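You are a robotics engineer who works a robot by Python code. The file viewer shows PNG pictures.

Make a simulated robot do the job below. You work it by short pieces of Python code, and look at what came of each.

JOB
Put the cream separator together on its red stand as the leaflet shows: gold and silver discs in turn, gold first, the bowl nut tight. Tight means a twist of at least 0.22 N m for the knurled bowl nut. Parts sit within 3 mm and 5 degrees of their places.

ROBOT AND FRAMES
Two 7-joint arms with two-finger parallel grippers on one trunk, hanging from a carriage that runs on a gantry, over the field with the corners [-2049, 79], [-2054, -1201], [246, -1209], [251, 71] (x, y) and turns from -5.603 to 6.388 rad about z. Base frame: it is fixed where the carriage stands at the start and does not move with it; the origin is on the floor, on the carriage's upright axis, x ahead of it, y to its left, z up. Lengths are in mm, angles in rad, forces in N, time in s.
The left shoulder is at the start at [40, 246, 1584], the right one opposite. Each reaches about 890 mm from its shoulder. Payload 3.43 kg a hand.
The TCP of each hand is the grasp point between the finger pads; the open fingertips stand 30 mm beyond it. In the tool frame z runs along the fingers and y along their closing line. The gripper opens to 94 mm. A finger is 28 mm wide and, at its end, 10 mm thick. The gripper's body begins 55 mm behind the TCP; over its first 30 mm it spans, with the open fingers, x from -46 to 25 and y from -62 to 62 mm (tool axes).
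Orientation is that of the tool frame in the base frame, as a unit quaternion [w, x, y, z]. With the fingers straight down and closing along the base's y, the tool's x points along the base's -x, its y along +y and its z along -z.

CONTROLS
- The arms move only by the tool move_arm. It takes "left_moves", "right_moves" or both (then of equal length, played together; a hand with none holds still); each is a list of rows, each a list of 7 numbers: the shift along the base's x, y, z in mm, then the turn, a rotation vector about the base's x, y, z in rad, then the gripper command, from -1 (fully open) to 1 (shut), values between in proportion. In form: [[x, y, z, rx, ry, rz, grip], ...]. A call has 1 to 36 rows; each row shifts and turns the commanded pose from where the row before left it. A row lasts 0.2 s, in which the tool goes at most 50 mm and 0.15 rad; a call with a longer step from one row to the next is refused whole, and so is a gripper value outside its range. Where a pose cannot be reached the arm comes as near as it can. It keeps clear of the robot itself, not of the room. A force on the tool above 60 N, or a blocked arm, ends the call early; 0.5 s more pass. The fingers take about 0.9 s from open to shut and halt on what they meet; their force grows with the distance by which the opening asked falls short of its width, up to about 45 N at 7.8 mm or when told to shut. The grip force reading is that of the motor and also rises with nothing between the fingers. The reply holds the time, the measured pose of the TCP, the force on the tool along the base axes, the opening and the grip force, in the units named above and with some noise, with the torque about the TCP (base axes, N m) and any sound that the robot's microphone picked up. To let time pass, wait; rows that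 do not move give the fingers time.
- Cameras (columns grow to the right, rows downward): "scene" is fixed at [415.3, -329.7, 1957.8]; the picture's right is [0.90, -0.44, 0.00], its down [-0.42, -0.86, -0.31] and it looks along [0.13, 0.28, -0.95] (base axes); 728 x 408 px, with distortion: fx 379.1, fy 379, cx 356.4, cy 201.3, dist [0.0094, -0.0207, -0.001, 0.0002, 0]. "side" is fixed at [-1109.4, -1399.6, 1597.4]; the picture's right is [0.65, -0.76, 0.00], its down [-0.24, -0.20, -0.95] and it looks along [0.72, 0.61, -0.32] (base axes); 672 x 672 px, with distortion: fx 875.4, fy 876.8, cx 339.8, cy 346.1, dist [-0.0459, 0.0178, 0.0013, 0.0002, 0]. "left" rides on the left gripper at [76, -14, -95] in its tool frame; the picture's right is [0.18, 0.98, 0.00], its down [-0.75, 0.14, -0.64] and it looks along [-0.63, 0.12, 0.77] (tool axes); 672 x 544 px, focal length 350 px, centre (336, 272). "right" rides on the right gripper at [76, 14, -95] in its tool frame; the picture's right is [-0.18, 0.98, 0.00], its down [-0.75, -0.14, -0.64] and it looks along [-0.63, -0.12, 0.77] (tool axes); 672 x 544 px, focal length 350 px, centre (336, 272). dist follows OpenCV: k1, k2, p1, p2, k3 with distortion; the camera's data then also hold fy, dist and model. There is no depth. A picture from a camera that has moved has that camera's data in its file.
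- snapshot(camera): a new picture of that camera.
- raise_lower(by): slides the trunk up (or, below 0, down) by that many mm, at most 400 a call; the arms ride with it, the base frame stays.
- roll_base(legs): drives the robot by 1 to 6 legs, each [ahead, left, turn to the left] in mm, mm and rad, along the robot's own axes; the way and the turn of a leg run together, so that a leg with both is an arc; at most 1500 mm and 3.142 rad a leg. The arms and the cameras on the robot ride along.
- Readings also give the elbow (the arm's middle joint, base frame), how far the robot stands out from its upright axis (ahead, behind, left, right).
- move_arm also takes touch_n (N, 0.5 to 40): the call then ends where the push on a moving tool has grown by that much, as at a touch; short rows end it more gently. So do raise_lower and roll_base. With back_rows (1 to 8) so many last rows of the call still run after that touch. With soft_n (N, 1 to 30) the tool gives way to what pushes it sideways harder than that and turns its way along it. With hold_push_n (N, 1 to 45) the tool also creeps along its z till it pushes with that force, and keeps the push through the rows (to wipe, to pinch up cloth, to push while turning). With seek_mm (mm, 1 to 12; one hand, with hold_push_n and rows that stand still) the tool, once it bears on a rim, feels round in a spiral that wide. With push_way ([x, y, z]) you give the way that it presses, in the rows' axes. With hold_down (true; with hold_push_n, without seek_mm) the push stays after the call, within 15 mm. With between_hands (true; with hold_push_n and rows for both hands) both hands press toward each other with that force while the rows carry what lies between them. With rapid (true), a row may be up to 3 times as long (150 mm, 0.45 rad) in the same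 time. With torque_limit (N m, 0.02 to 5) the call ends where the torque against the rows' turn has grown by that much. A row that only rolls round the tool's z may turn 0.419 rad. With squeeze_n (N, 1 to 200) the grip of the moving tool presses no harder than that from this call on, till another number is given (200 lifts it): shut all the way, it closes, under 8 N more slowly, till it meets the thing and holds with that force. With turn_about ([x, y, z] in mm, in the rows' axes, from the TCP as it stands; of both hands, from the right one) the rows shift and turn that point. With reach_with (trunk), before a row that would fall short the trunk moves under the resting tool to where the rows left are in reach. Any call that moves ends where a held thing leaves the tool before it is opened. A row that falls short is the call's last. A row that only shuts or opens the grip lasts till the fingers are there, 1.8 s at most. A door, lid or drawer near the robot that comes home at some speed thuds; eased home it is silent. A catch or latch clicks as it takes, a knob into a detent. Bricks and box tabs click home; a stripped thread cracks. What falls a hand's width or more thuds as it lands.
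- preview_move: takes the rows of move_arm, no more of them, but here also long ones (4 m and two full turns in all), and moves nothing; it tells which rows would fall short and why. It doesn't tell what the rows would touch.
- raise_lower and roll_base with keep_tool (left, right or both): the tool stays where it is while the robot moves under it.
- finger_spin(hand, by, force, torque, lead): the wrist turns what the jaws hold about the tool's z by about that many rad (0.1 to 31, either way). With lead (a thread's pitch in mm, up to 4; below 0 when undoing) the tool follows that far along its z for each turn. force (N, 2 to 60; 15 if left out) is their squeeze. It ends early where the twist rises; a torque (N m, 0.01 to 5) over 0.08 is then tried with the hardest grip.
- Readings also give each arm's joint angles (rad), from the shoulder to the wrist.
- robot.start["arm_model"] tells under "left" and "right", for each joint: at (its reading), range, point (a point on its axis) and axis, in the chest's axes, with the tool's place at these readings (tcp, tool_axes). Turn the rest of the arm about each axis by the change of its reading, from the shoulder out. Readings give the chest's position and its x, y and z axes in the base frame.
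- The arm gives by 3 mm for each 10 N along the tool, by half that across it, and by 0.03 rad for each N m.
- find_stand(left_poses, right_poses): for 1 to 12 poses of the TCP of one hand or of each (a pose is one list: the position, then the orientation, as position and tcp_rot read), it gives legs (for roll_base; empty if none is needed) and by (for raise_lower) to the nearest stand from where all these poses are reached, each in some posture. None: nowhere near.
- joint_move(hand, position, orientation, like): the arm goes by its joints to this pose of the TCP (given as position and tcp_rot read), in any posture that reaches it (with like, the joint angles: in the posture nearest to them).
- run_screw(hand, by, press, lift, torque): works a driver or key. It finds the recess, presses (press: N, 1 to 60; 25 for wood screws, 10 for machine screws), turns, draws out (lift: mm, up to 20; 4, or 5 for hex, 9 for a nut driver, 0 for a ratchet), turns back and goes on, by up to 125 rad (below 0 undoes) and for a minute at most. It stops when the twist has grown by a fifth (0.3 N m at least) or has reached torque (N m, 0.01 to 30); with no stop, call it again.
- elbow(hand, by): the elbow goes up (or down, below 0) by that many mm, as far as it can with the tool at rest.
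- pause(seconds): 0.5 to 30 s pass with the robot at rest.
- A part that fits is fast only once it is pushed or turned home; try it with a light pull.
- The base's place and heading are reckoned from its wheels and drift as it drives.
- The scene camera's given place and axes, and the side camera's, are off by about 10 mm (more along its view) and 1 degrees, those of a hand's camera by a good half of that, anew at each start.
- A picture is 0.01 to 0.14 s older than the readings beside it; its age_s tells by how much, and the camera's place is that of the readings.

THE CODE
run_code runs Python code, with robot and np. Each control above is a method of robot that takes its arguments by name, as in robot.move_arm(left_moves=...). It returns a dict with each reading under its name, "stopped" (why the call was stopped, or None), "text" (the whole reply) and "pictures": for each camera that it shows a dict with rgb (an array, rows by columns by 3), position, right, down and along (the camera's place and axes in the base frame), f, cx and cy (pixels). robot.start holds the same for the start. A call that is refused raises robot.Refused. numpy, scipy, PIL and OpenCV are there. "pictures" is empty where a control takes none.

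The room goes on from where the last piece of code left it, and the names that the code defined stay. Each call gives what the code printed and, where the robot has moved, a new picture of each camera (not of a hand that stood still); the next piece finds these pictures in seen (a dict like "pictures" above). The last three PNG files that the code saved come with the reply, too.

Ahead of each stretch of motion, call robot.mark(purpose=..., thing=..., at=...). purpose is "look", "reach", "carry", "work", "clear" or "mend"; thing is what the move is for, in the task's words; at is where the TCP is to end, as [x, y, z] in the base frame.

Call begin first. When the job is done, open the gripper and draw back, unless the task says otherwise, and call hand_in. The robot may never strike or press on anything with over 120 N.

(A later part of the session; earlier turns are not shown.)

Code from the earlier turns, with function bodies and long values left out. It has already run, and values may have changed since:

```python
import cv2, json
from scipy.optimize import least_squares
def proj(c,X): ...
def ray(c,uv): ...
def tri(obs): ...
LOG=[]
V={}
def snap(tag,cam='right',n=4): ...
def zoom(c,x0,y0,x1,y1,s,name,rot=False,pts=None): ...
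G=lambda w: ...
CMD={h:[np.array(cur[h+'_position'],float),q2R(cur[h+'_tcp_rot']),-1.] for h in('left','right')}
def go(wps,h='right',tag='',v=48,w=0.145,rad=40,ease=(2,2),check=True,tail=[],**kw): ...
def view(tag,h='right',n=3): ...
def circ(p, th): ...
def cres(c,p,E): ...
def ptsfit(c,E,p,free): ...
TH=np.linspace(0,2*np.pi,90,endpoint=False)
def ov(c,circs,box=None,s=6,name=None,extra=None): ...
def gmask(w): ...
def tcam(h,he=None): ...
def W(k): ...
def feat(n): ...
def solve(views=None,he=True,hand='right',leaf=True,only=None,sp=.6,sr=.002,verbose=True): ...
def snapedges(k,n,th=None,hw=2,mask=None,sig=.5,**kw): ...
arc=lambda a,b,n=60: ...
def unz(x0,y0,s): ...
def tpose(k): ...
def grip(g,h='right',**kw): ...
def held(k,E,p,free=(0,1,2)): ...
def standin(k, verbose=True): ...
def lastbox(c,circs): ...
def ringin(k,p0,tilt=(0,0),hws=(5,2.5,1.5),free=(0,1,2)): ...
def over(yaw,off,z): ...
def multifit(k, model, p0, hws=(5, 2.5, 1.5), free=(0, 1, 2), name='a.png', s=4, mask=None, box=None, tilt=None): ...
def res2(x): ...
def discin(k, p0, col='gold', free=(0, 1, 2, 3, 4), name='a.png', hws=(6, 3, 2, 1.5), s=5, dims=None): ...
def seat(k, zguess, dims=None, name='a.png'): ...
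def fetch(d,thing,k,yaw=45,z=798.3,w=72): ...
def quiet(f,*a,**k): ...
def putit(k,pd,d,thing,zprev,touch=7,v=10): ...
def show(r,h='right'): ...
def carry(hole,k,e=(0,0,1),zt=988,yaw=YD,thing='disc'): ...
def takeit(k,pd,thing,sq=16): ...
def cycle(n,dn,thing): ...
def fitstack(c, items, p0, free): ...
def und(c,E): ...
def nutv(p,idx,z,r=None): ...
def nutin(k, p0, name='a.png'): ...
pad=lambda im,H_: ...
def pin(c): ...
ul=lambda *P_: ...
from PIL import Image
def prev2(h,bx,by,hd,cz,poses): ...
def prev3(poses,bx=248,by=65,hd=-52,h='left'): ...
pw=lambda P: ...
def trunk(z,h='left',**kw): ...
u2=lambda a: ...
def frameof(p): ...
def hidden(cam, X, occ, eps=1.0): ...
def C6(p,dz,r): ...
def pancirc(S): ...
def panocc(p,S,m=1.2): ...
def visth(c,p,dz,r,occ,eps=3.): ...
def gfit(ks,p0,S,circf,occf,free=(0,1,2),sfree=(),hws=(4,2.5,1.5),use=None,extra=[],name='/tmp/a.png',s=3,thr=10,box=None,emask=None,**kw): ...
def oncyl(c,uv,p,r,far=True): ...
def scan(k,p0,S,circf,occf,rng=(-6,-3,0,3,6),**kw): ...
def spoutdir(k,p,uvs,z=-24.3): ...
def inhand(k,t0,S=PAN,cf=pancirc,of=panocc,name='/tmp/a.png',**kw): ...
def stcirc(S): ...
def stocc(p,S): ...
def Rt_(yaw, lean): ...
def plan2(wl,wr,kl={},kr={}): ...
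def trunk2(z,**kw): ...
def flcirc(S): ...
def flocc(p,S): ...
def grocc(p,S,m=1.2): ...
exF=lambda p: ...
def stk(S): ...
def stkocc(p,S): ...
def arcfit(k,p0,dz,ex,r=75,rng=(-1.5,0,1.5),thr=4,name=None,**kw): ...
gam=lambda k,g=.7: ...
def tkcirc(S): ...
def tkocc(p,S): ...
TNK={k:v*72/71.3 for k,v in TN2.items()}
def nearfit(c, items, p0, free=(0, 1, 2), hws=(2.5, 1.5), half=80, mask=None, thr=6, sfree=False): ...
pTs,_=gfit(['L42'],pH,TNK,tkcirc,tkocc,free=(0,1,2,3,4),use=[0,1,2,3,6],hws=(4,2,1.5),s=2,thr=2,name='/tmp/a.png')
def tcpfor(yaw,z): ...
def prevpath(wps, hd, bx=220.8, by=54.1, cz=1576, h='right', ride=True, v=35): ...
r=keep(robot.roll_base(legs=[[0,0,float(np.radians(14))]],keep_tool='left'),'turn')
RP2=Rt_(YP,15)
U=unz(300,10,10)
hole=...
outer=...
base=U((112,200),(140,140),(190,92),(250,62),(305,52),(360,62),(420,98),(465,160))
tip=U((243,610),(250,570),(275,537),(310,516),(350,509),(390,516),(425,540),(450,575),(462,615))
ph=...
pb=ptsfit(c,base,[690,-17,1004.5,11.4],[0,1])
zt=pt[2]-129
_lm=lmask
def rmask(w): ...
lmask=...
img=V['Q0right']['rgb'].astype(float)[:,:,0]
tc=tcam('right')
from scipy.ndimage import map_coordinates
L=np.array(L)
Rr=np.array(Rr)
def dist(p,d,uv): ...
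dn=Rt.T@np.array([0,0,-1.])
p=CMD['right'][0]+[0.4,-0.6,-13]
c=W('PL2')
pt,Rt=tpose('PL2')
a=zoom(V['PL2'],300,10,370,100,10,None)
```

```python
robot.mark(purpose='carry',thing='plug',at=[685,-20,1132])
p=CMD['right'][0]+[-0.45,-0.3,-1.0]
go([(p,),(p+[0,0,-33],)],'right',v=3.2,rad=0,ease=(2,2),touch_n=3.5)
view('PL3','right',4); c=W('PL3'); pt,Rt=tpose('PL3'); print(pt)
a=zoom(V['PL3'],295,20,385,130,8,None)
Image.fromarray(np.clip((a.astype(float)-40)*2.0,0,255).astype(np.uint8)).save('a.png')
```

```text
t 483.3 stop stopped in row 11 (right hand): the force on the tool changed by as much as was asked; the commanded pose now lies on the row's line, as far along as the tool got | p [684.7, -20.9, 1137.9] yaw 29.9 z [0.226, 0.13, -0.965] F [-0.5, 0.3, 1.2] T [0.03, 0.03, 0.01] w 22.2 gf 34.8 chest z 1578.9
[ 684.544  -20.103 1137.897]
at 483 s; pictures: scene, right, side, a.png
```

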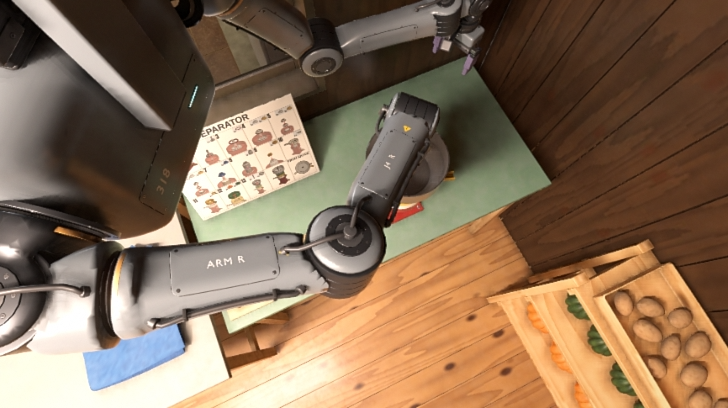

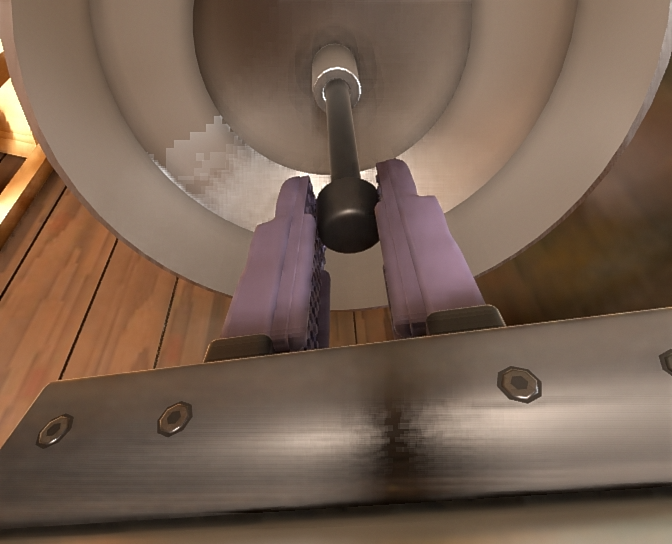

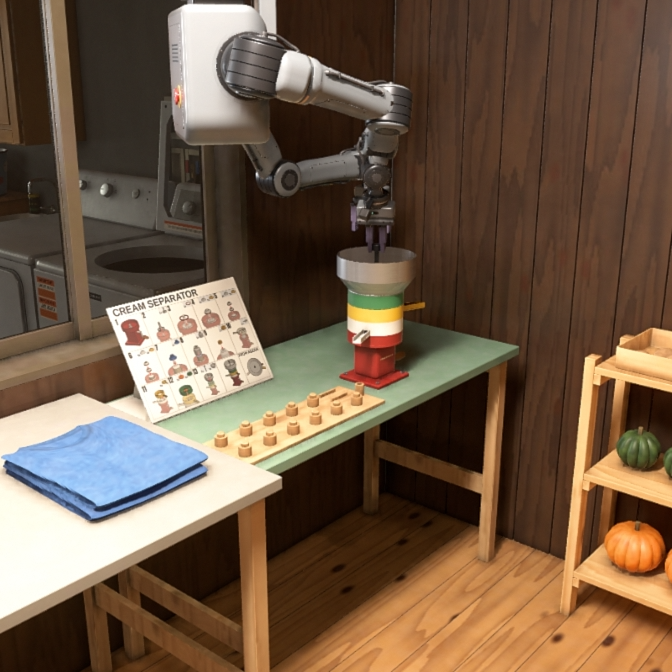

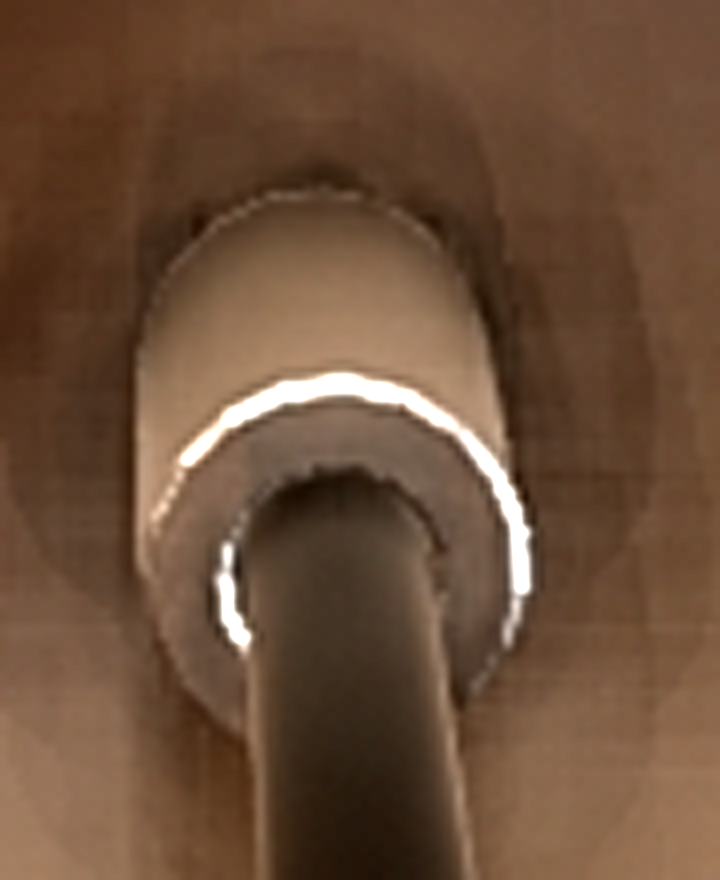

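```python
for k,hp,bp in [('PL1',hole,U((247,392),(270,406),(300,411),(335,405),(360,392),(372,378))),
                ('PL2',U((222,570),(232,520),(262,475),(300,452),(345,447),(390,455),(435,485),(462,530),(472,575),(230,625)),U((272,482),(295,492),(325,494),(360,487),(385,473)))]:
    c=W(k); ph=ptsfit(c,hp,[691,-17,1029.2,6.5],[0,1,3]); q=ptsfit(c,bp,[ph[0],ph[1],1008,ph[3]-0.2],[2]); print(k,ph,q,cres(c,q,np.array(bp)).round(2))
    q=ptsfit(c,bp,[ph[0],ph[1],1008,ph[3]],[2]); print('   ',q)
r=robot.snapshot(camera='right'); print(r['right_force'])
```

```text
PL1 [ 690.892  -16.958 1029.2      6.727] [ 690.892  -16.958 1004.502    6.527] [ 0.05 -0.16 -0.1  -0.04 -0.    0.32]
    [ 690.892  -16.958 1003.97     6.727]
PL2 [ 690.779  -15.943 1029.2      6.698] [ 690.779  -15.943 1004.138    6.498] [-0.11 -0.14  0.06  0.08  0.11]
    [ 690.779  -15.943 1003.642    6.698]
Traceback (most recent call last):
  File "code175", line 5, in <module>
    r=robot.snapshot(camera='right'); print(r['right_force'])
                                            ~^^^^^^^^^^^^^^^
KeyError: 'right_force'
at 483 s; pictures: none, as the robot has not moved
```

```python
robot.mark(purpose='work',thing='plug',at=[685,-20,1133])
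print(CMD['right'][0])
p=CMD['right'][0]+[0.2,0.3,-8]
go([(p,)],'right',v=1.3,rad=0,ease=(0,0),touch_n=8)
view('PL4','right',4); c=W('PL4'); pt,Rt=tpose('PL4'); print(pt)
a=zoom(V['PL4'],295,20,385,130,8,None)
Image.fromarray(np.clip((a.astype(float)-40)*2.0,0,255).astype(np.uint8)).save('a.png')
zoom(V['Q0side'],415,205,465,305,9,'b.png');
```

```text
[ 684.7  -20.9 1137.9]
t 484.8 stop stopped in row 5 (right hand): the force on the tool changed by as much as was asked; the commanded pose now lies on the row's line, as far along as the tool got | p [685.6, -20.5, 1136.9] yaw 29.9 z [0.226, 0.13, -0.965] F [0.7, -0.9, 0.4] T [0.01, 0.05, 0.01] w 21.9 gf 35.6 chest z 1578.9
[ 685.406  -19.152 1137.026]
at 485 s; pictures: scene, side, a.png, b.png
```

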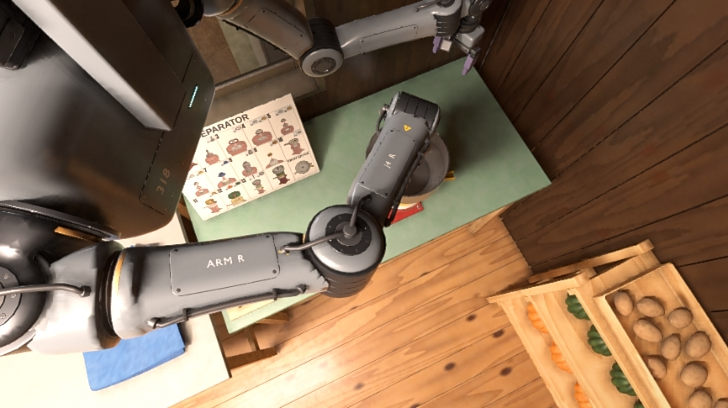

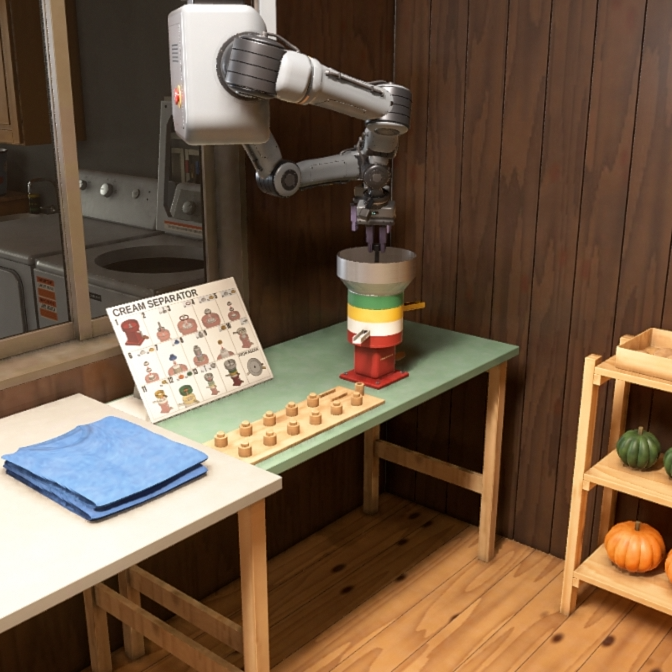

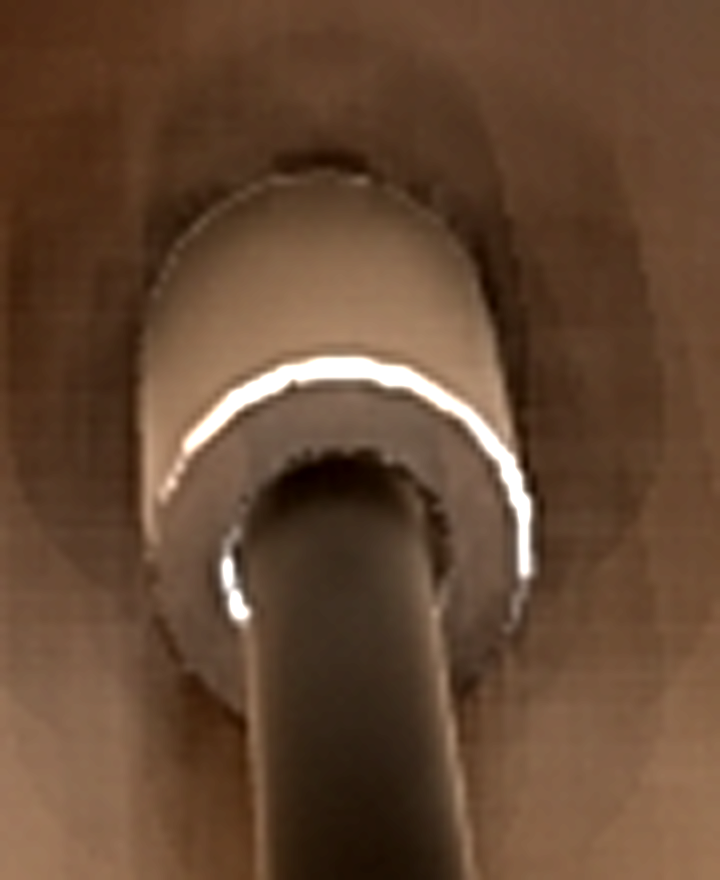

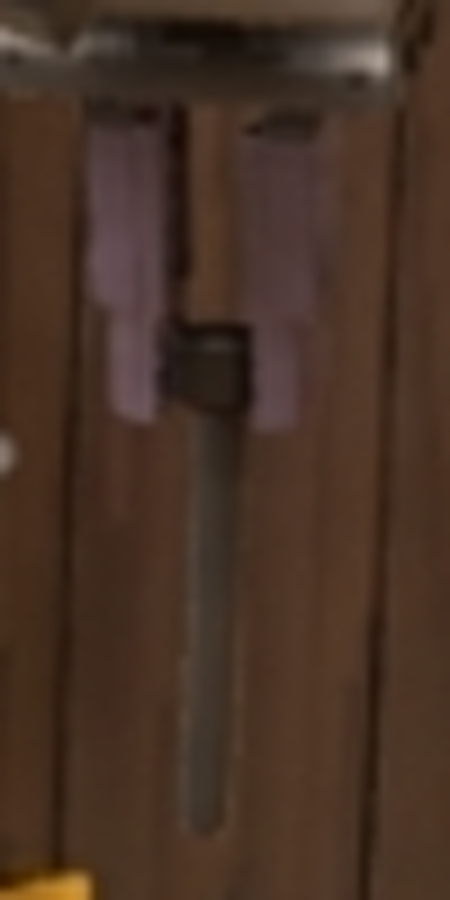

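```python
robot.mark(purpose='clear',thing='plug',at=[540,-210,1250])
grip(G(50),'right')
view('PL5','right',4); c=W('PL5'); pt,Rt=tpose('PL5'); print(pt)
a=zoom(V['PL4'],270,20,430,280,4,None); b=zoom(V['PL5'],270,20,430,280,4,None)
Image.fromarray(np.clip((np.hstack([a,b]).astype(float)-10)*1.7,0,255).astype(np.uint8)).save('a.png')
```

```text
t 485.6 stop None | p [683.8, -21.0, 1137.3] yaw 29.9 z [0.226, 0.13, -0.965] F [0.1, 0.4, -0.7] T [0.03, 0.0, 0.03] w 50.1 gf 0.1 chest z 1579.0
[ 683.936  -19.502 1137.476]
at 486 s; pictures: scene, right, side, a.png
```

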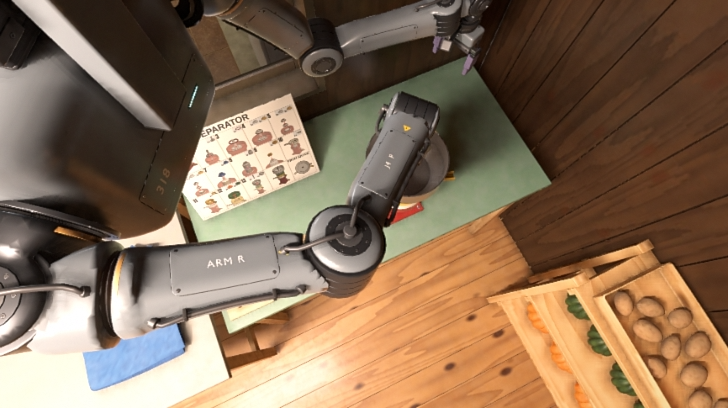

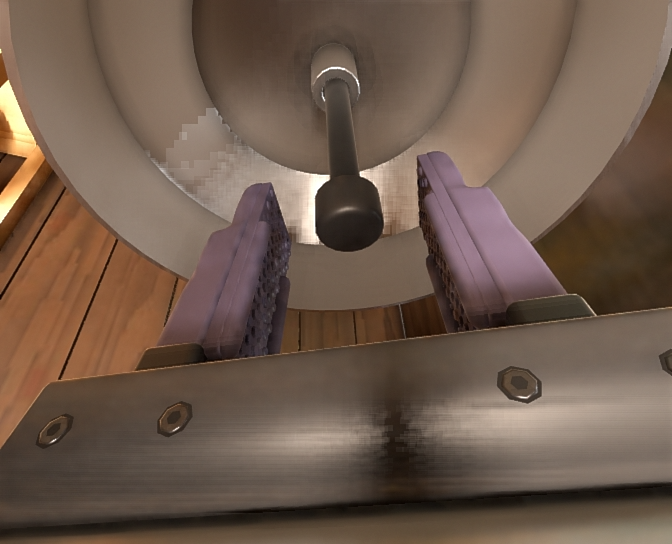

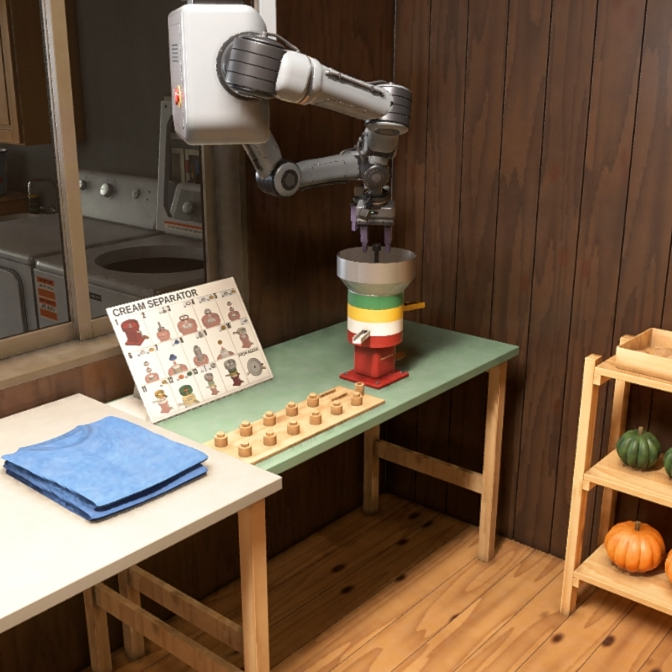

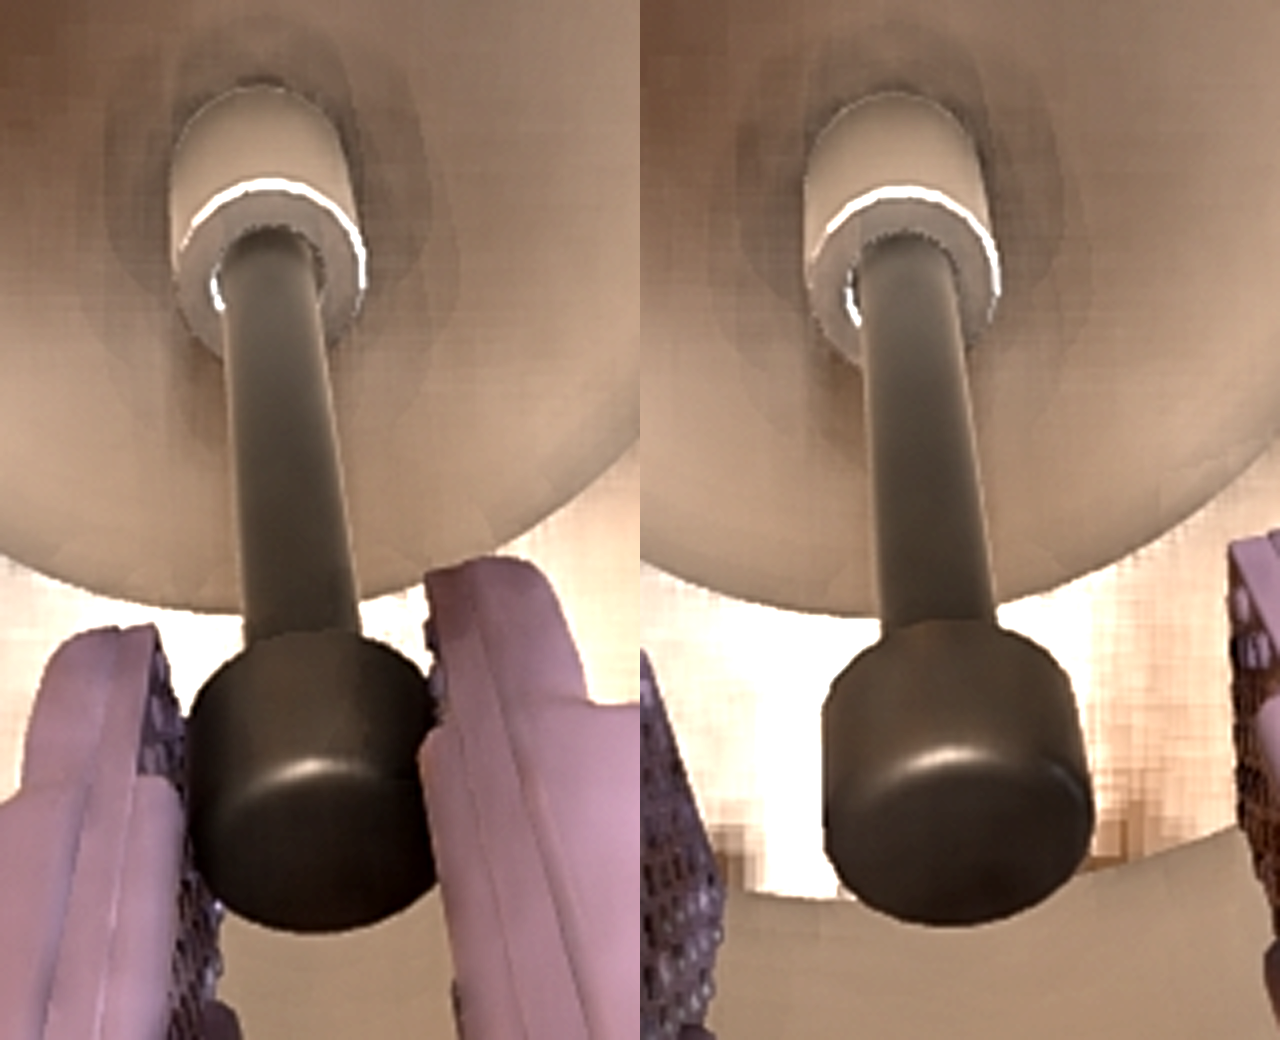

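```python
robot.mark(purpose='clear',thing='plug',at=[640,-210,1275])
p0=CMD['right'][0]
go([(p0+[-8,-5,75],RP2,G(70)),((640,-210,1275),Rt_(25,15),-1)],'right',v=40,rad=30,ease=(2,2))
view('PL6','right',4); snap('F1side','side',4); snap('F1scene','scene',4)
zoom(V['F1side'],315,225,445,400,6,'a.png'); zoom(V['F1scene'],340,105,480,245,6,'b.png'); zoom(V['PL6'],370,0,672,340,3,'c.png');
```

```text
t 487.8 stop None | p [639.8, -209.9, 1274.5] yaw 25.4 z [0.233, 0.112, -0.966] F [0.3, -0.6, -0.5] T [0.05, 0.01, 0.0] w 92.0 gf 0.1 chest z 1579.2
at 488 s; pictures: scene, right, side, a.png, b.png, c.png
```

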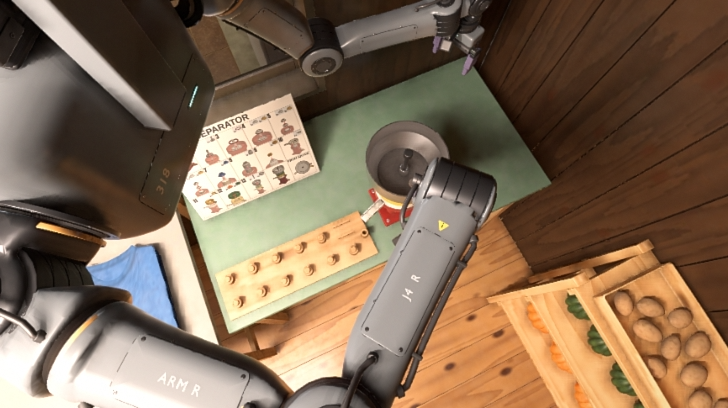

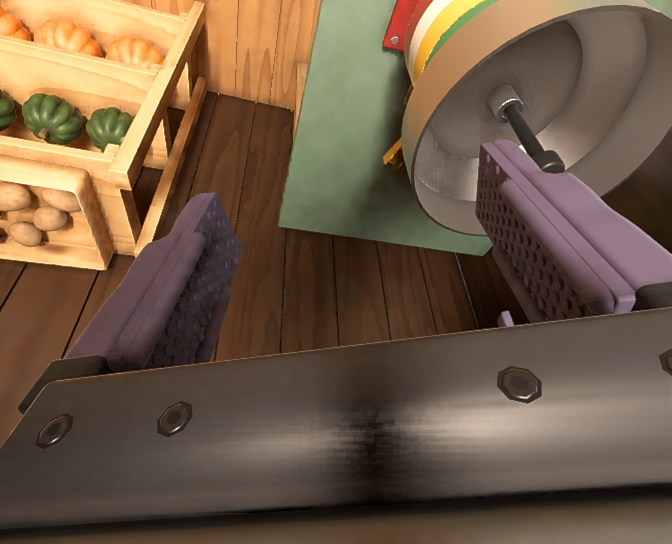

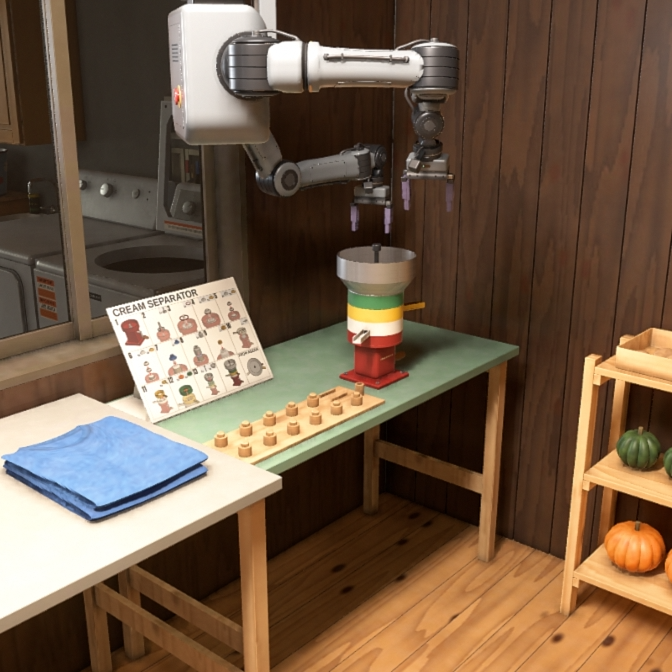

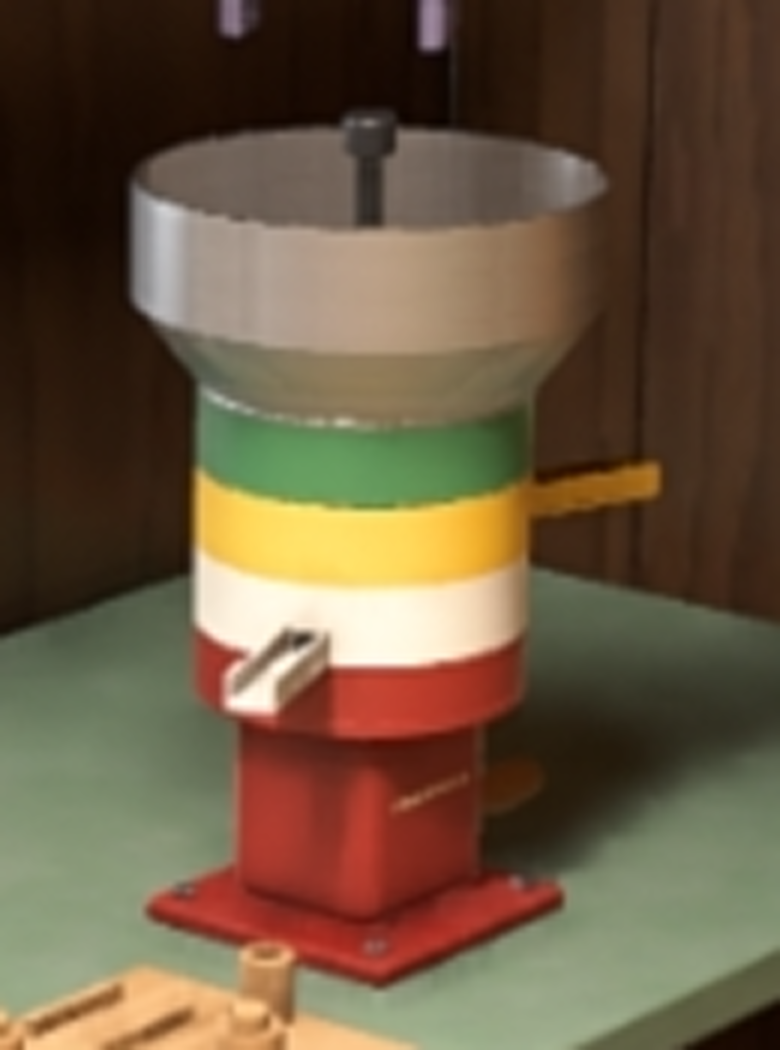

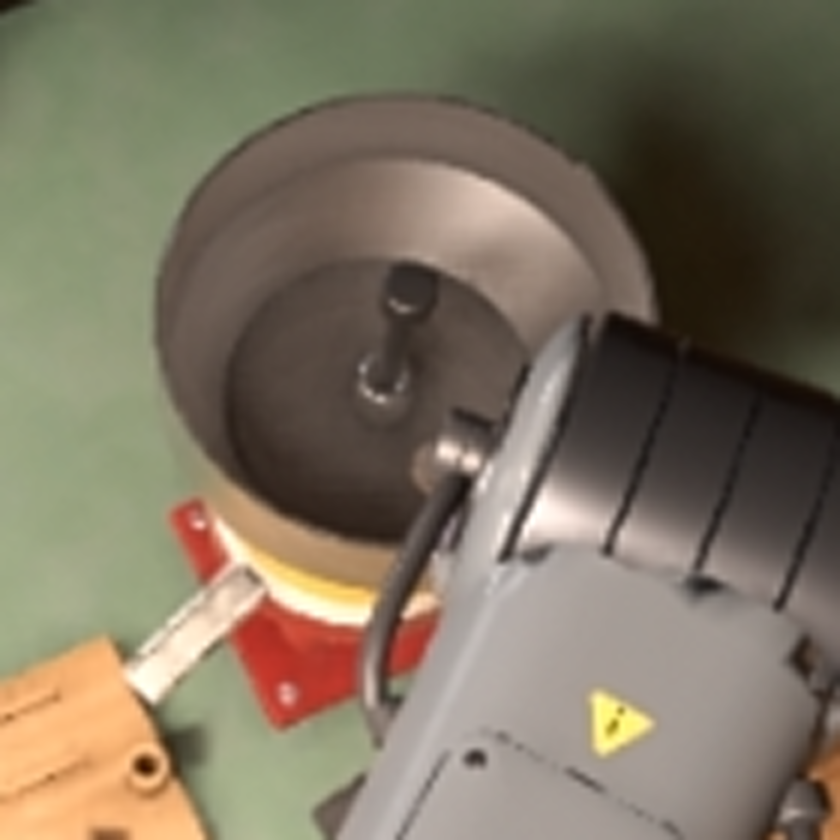

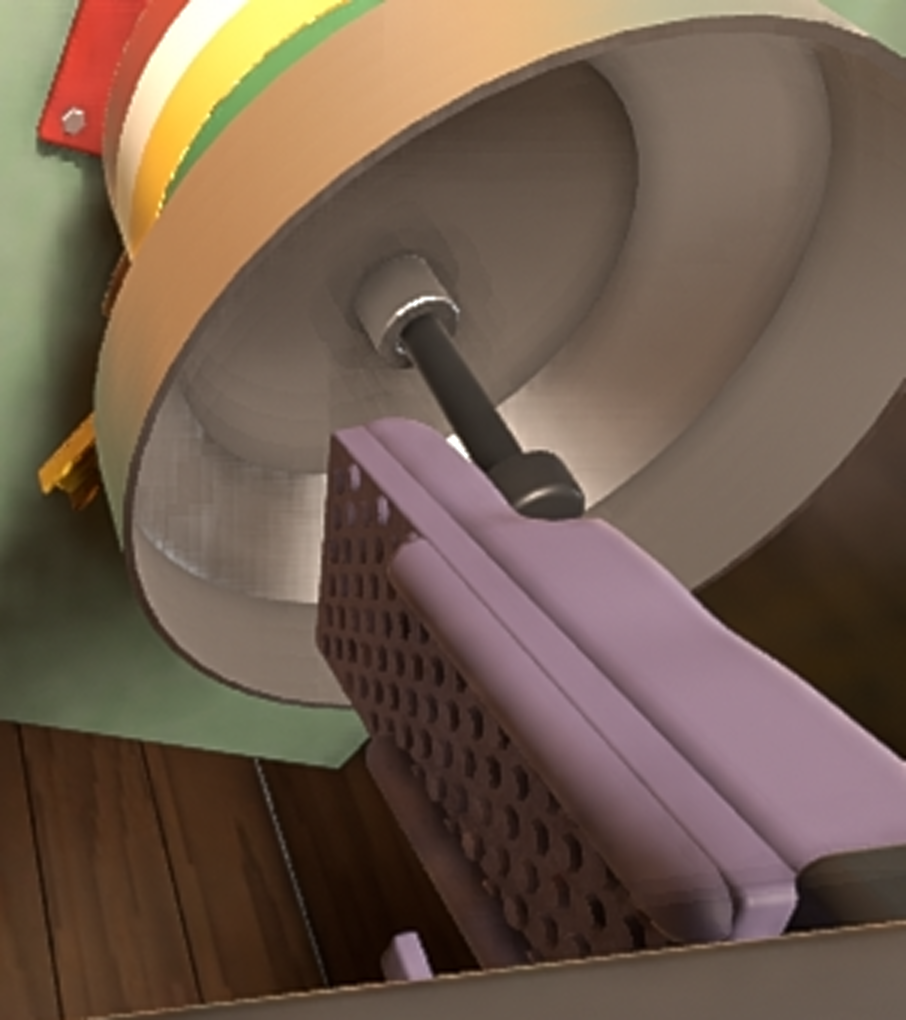

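```python
s0=robot.start['pictures']
a=cv2.resize(s0['scene']['rgb'][40:345,150:570],None,fx=2.2,fy=2.2,interpolation=cv2.INTER_CUBIC); b=cv2.resize(V['F1scene']['rgb'][40:345,150:570],None,fx=2.2,fy=2.2,interpolation=cv2.INTER_CUBIC)
Image.fromarray(np.vstack([a,b])).save('a.png')
a=zoom(s0['side'],90,230,530,480,2.5,None); b=zoom(V['F1side'],90,230,530,480,2.5,None)
Image.fromarray(np.vstack([a,b])).save('b.png')
# plug lean from two right-camera views: knob top centre against the hole
U6=unz(370,0,3); U5=unz(270,20,4)
X,res=tri([(W('PL5'),U5((960-640,842))[0]),(W('PL6'),U6((553,502))[0])]); Y,res2=tri([(W('PL5'),U5((906-640,285))[0]),(W('PL6'),U6((421,333))[0])])
d=X-Y; print(X,res,Y,res2,'lean deg',np.degrees(np.arctan2(np.hypot(*d[:2]),d[2])))
import glob,os
print([ (f,os.path.getsize(f)) for f in sorted(glob.glob('/tmp/*.png')+glob.glob('*.png'))])
print([(i,t,k) for i,(t,k,v,_) in enumerate(LOG) if k in('left','right')][:40]); print(list(V.keys()))
```

```text
[ 683.132  -19.868 1128.346] [-0.369 -1.493  1.091  3.598] [ 689.601  -16.847 1030.205] [-0.067  0.322  0.079 -0.622] lean deg 4.160890824955734
[('/tmp/a.png', 643167), ('/tmp/b.png', 422044), ('/tmp/c.png', 644285), ('/tmp/scene_now.png', 1179947), ('/tmp/side_now.png', 1530656), ('a.png', 1304165), ('b.png', 1226955), ('c.png', 640032)]
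[]
['r1', 'l1', 'r2', 'l2', 's1', 'd1', 'r3', 'r0', 'r4', 'r5', 'r6', 'r7', 'd7', 'r8', 'r9', 'r10', 'r11', 'r12', 'r13', 'r14', 'r15', 'r16', 'r17', 'r18', 'r19', 'r20', 'r21', 'r22', 'D2g', 'D2h', 'D2d', 'D2o', 'D3f', 'D3g', 'D3h', 'D3d', 'D3o', 'D4f', 'D4g', 'D4h', 'D4d', 'D4o', 'D5f', 'D5g', 'D5h', 'D5d', 'D5o', 'D6f', 'D6g', 'D6h', 'D6d', 'D6o', 'D7f', 'D7g', 'D7h', 'D7d', 'D7o', 'D8f', 'D8g', 'D8h', 'D8d', 'D8o', 'D9f', 'D9g', 'D9h', 'D9d', 'D9o', 'D10f', 'D10g', 'D10h', 'D10d', 'D10o', 'Bf', 'Bg', 'Bh', 'Bd', 'Bo', 'd2', 's2', 'Hf', 'Hg', 'Hh', 'Hd', 'Ho', 'Nf', 'Nd', 'Ng', 'Nh', 'N1', 'N2', 'N3', 'N4', 'd3', 'l3', 'L1', 's3', 'd4', 'L2', 'L3', 'L4', 'L5', 'L6', 'L7', 'L8', 'L9', 'L10', 'L11', 'L12', 'L13', 'L14', 'L15', 'd5', 'L16', 'L17', 'd6', 's6', 'P1', 'P2', 'P3', 'P4', 'L18', 'L19', 'P5', 'L20', 'L21', 'L22', 'L23', 'L24', 'L25', 'L26', 'P6', 's7', 'L27', 'L28', 'L29', 'L30', 'L31', 'L32', 'L33', 'L34', 'P7', 'L35', 'P8', 'L36', 'L37', 'L38', 'd7b', 'L39', 'L40', 'P9', 'd8', 'L41', 'P10', 'd9', 'L42', 'L43', 'P11', 'Q0scene', 'Q0side', 'Q0right', 'Q0left', 'PL1', 'PL2', 'PL3', 'PL4', 'PL5', 'PL6', 'F1side', 'F1scene']
at 488 s; pictures: a.png, b.png
```

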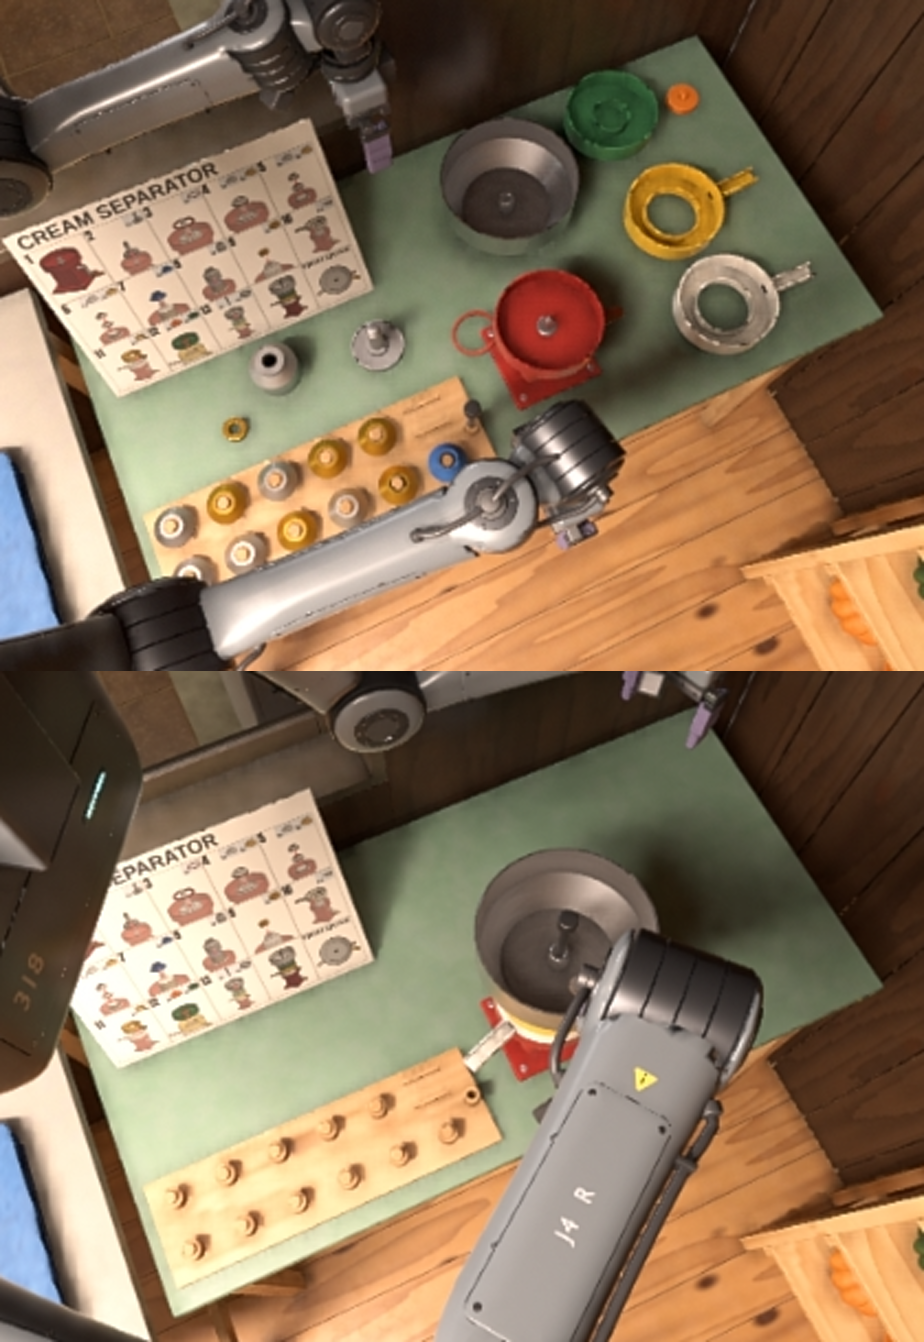

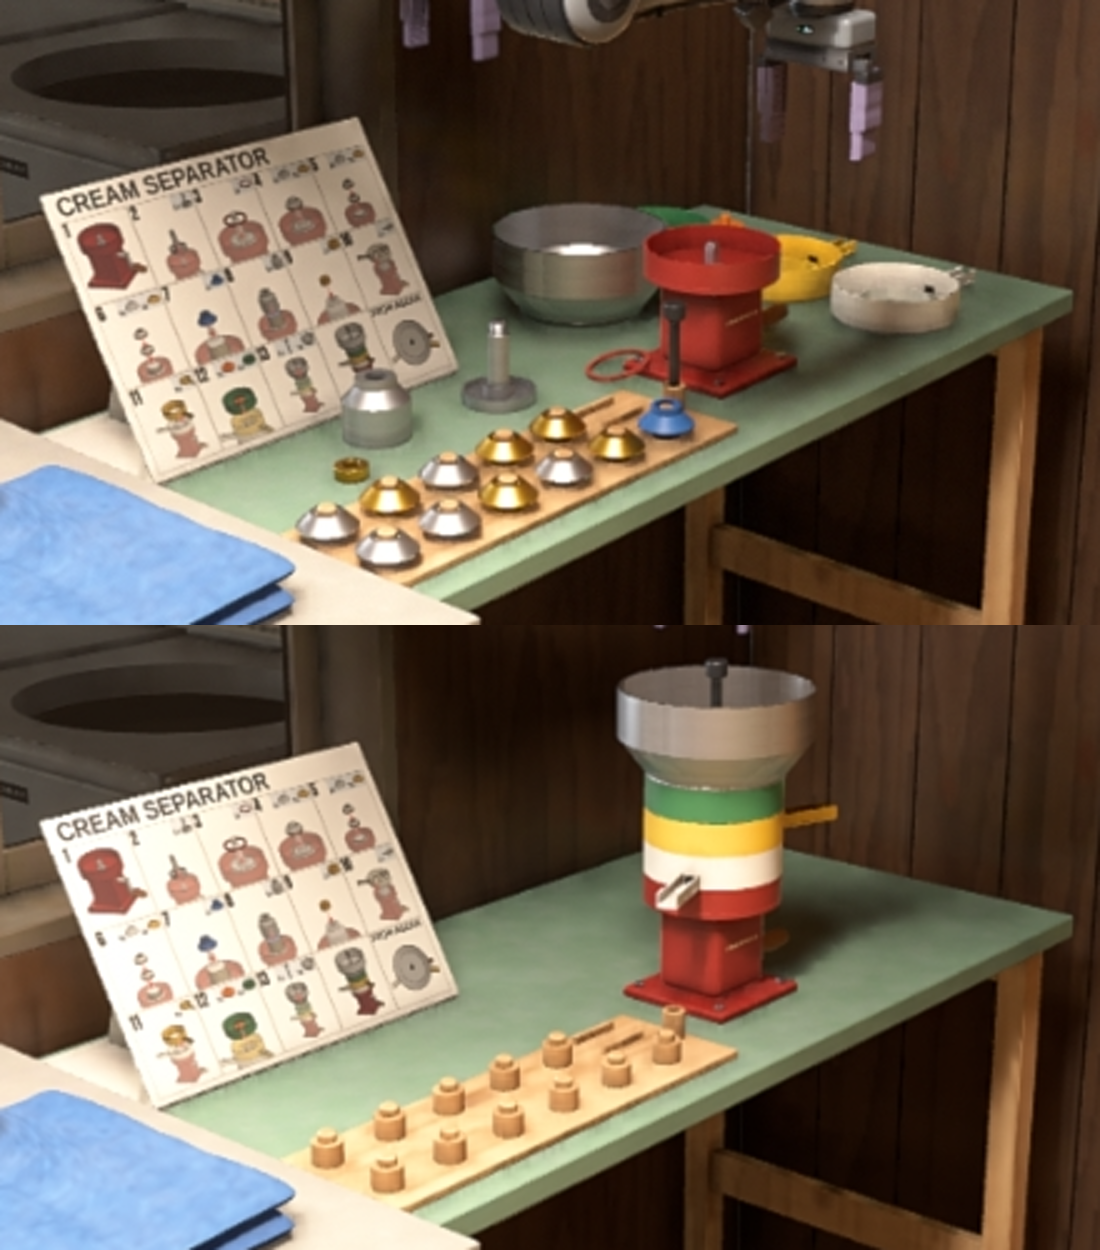

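```python
lmask=lambda w:gmask(w)
try:
    p6,_=gfit(['PL6'],[691,-17,1003.3,0,0],TNK,tkcirc,tkocc,free=(0,1,2),use=[0,3,5],hws=(5,2.5,1.5),thr=6,name=None)
finally: lmask=_lm
lmask=rmask
try:
    p5,_=gfit(['PL5'],[691,-17,1003.3,0,0],TNK,tkcirc,tkocc,free=(0,1,2),use=[0,3,5],hws=(5,2.5,1.5),thr=6,name=None)
finally: lmask=_lm
def plugpts(p,z0=106,z1=121):
    return np.vstack([circ(np.array([p[0],p[1],p[2]+z,r]),TH[::2]) for z,r in[(z0,11.5),(z1,11.5),(25.9,11.4),(25.9,5.5)]])
g=lambda im:np.clip((im.astype(float)-10)*1.7,0,255).astype(np.uint8)
a=zoom(g(V['PL6']['rgb']),480,75,590,195,8,None,pts=proj(W('PL6'),plugpts(p6)))
b=zoom(g(V['PL5']['rgb']),290,30,410,270,4,None,pts=proj(W('PL5'),plugpts(p5)))
Image.fromarray(np.hstack([a,b])).save('a.png')
```

```text
['PL6'] p [ 690.83  -16.97 1004.21] tilt deg [0. 0.] {} in tool [-55.41 151.34 294.66] med 0.30
    [(74, 0.0), (98, -0.1), (141, 0.1)]
['PL5'] p [ 690.5   -16.91 1003.66] tilt deg [0. 0.] {} in tool [ 28.18  -1.13 131.  ] med 0.15
    [(96, -0.0), (53, 0.1), (69, 0.1)]
at 488 s; pictures: a.png
```

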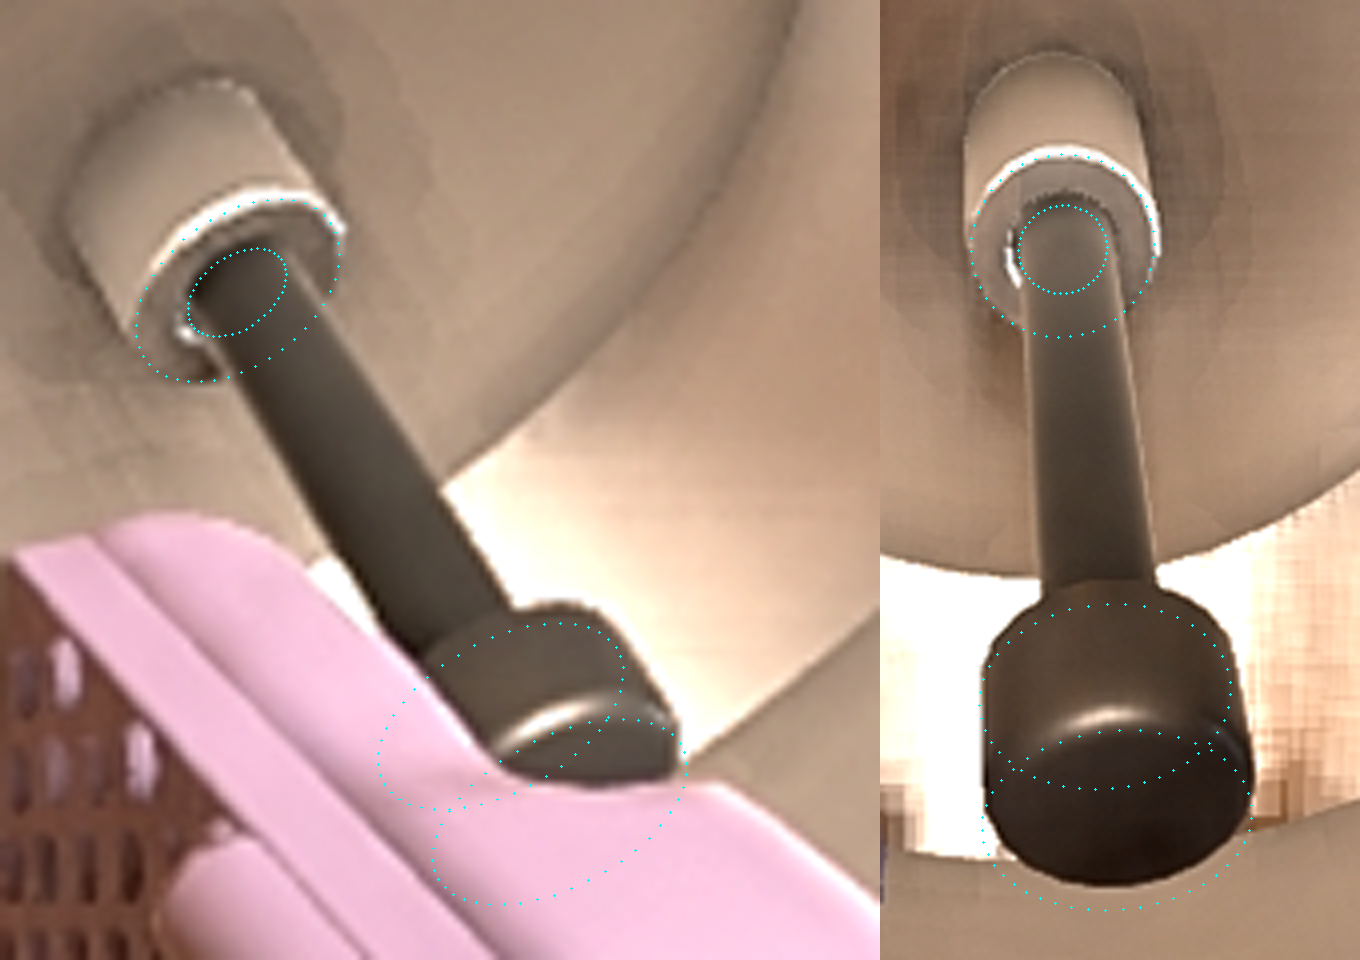

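```python
Ua=unz(480,75,8); Ub=unz(290,30,4)
b_=lambda *P:Ub(*[(x-880,y) for x,y in P])
lo6=Ua((520,607),(555,601),(590,607),(615,622),(425,655)); hi6=Ua((678,725),(680,750),(675,775))
lo5=b_((985,660),(1005,622),(1045,592),(1100,580),(1160,585),(1205,608),(1232,645)); hi5=b_((988,815),(1010,850),(1055,878),(1110,886),(1170,877),(1220,850),(1250,805))
def f(x):
    out=[]
    for k,p,lo,hi in[('PL6',p6,lo6,hi6),('PL5',p5,lo5,hi5)]:
        out+=list(cres(W(k),np.array([p[0]+x[0],p[1]+x[1],p[2]+x[2],x[4]]),np.array(lo)))+list(cres(W(k),np.array([p[0]+x[0],p[1]+x[1],p[2]+x[3],x[4]]),np.array(hi)))
    return np.array(out)
so=least_squares(f,[0,0,104,119,11.5]); print(so.x.round(2),so.fun.std().round(2),'lean deg',np.degrees(np.hypot(*so.x[:2])/110).round(2))
```

```text
[ -0.65   0.26 103.38 118.53  11.55] 0.3 lean deg 0.37
at 488 s; pictures: none, as the robot has not moved
```

Request:
hand_in()

```text
Handed in.
```

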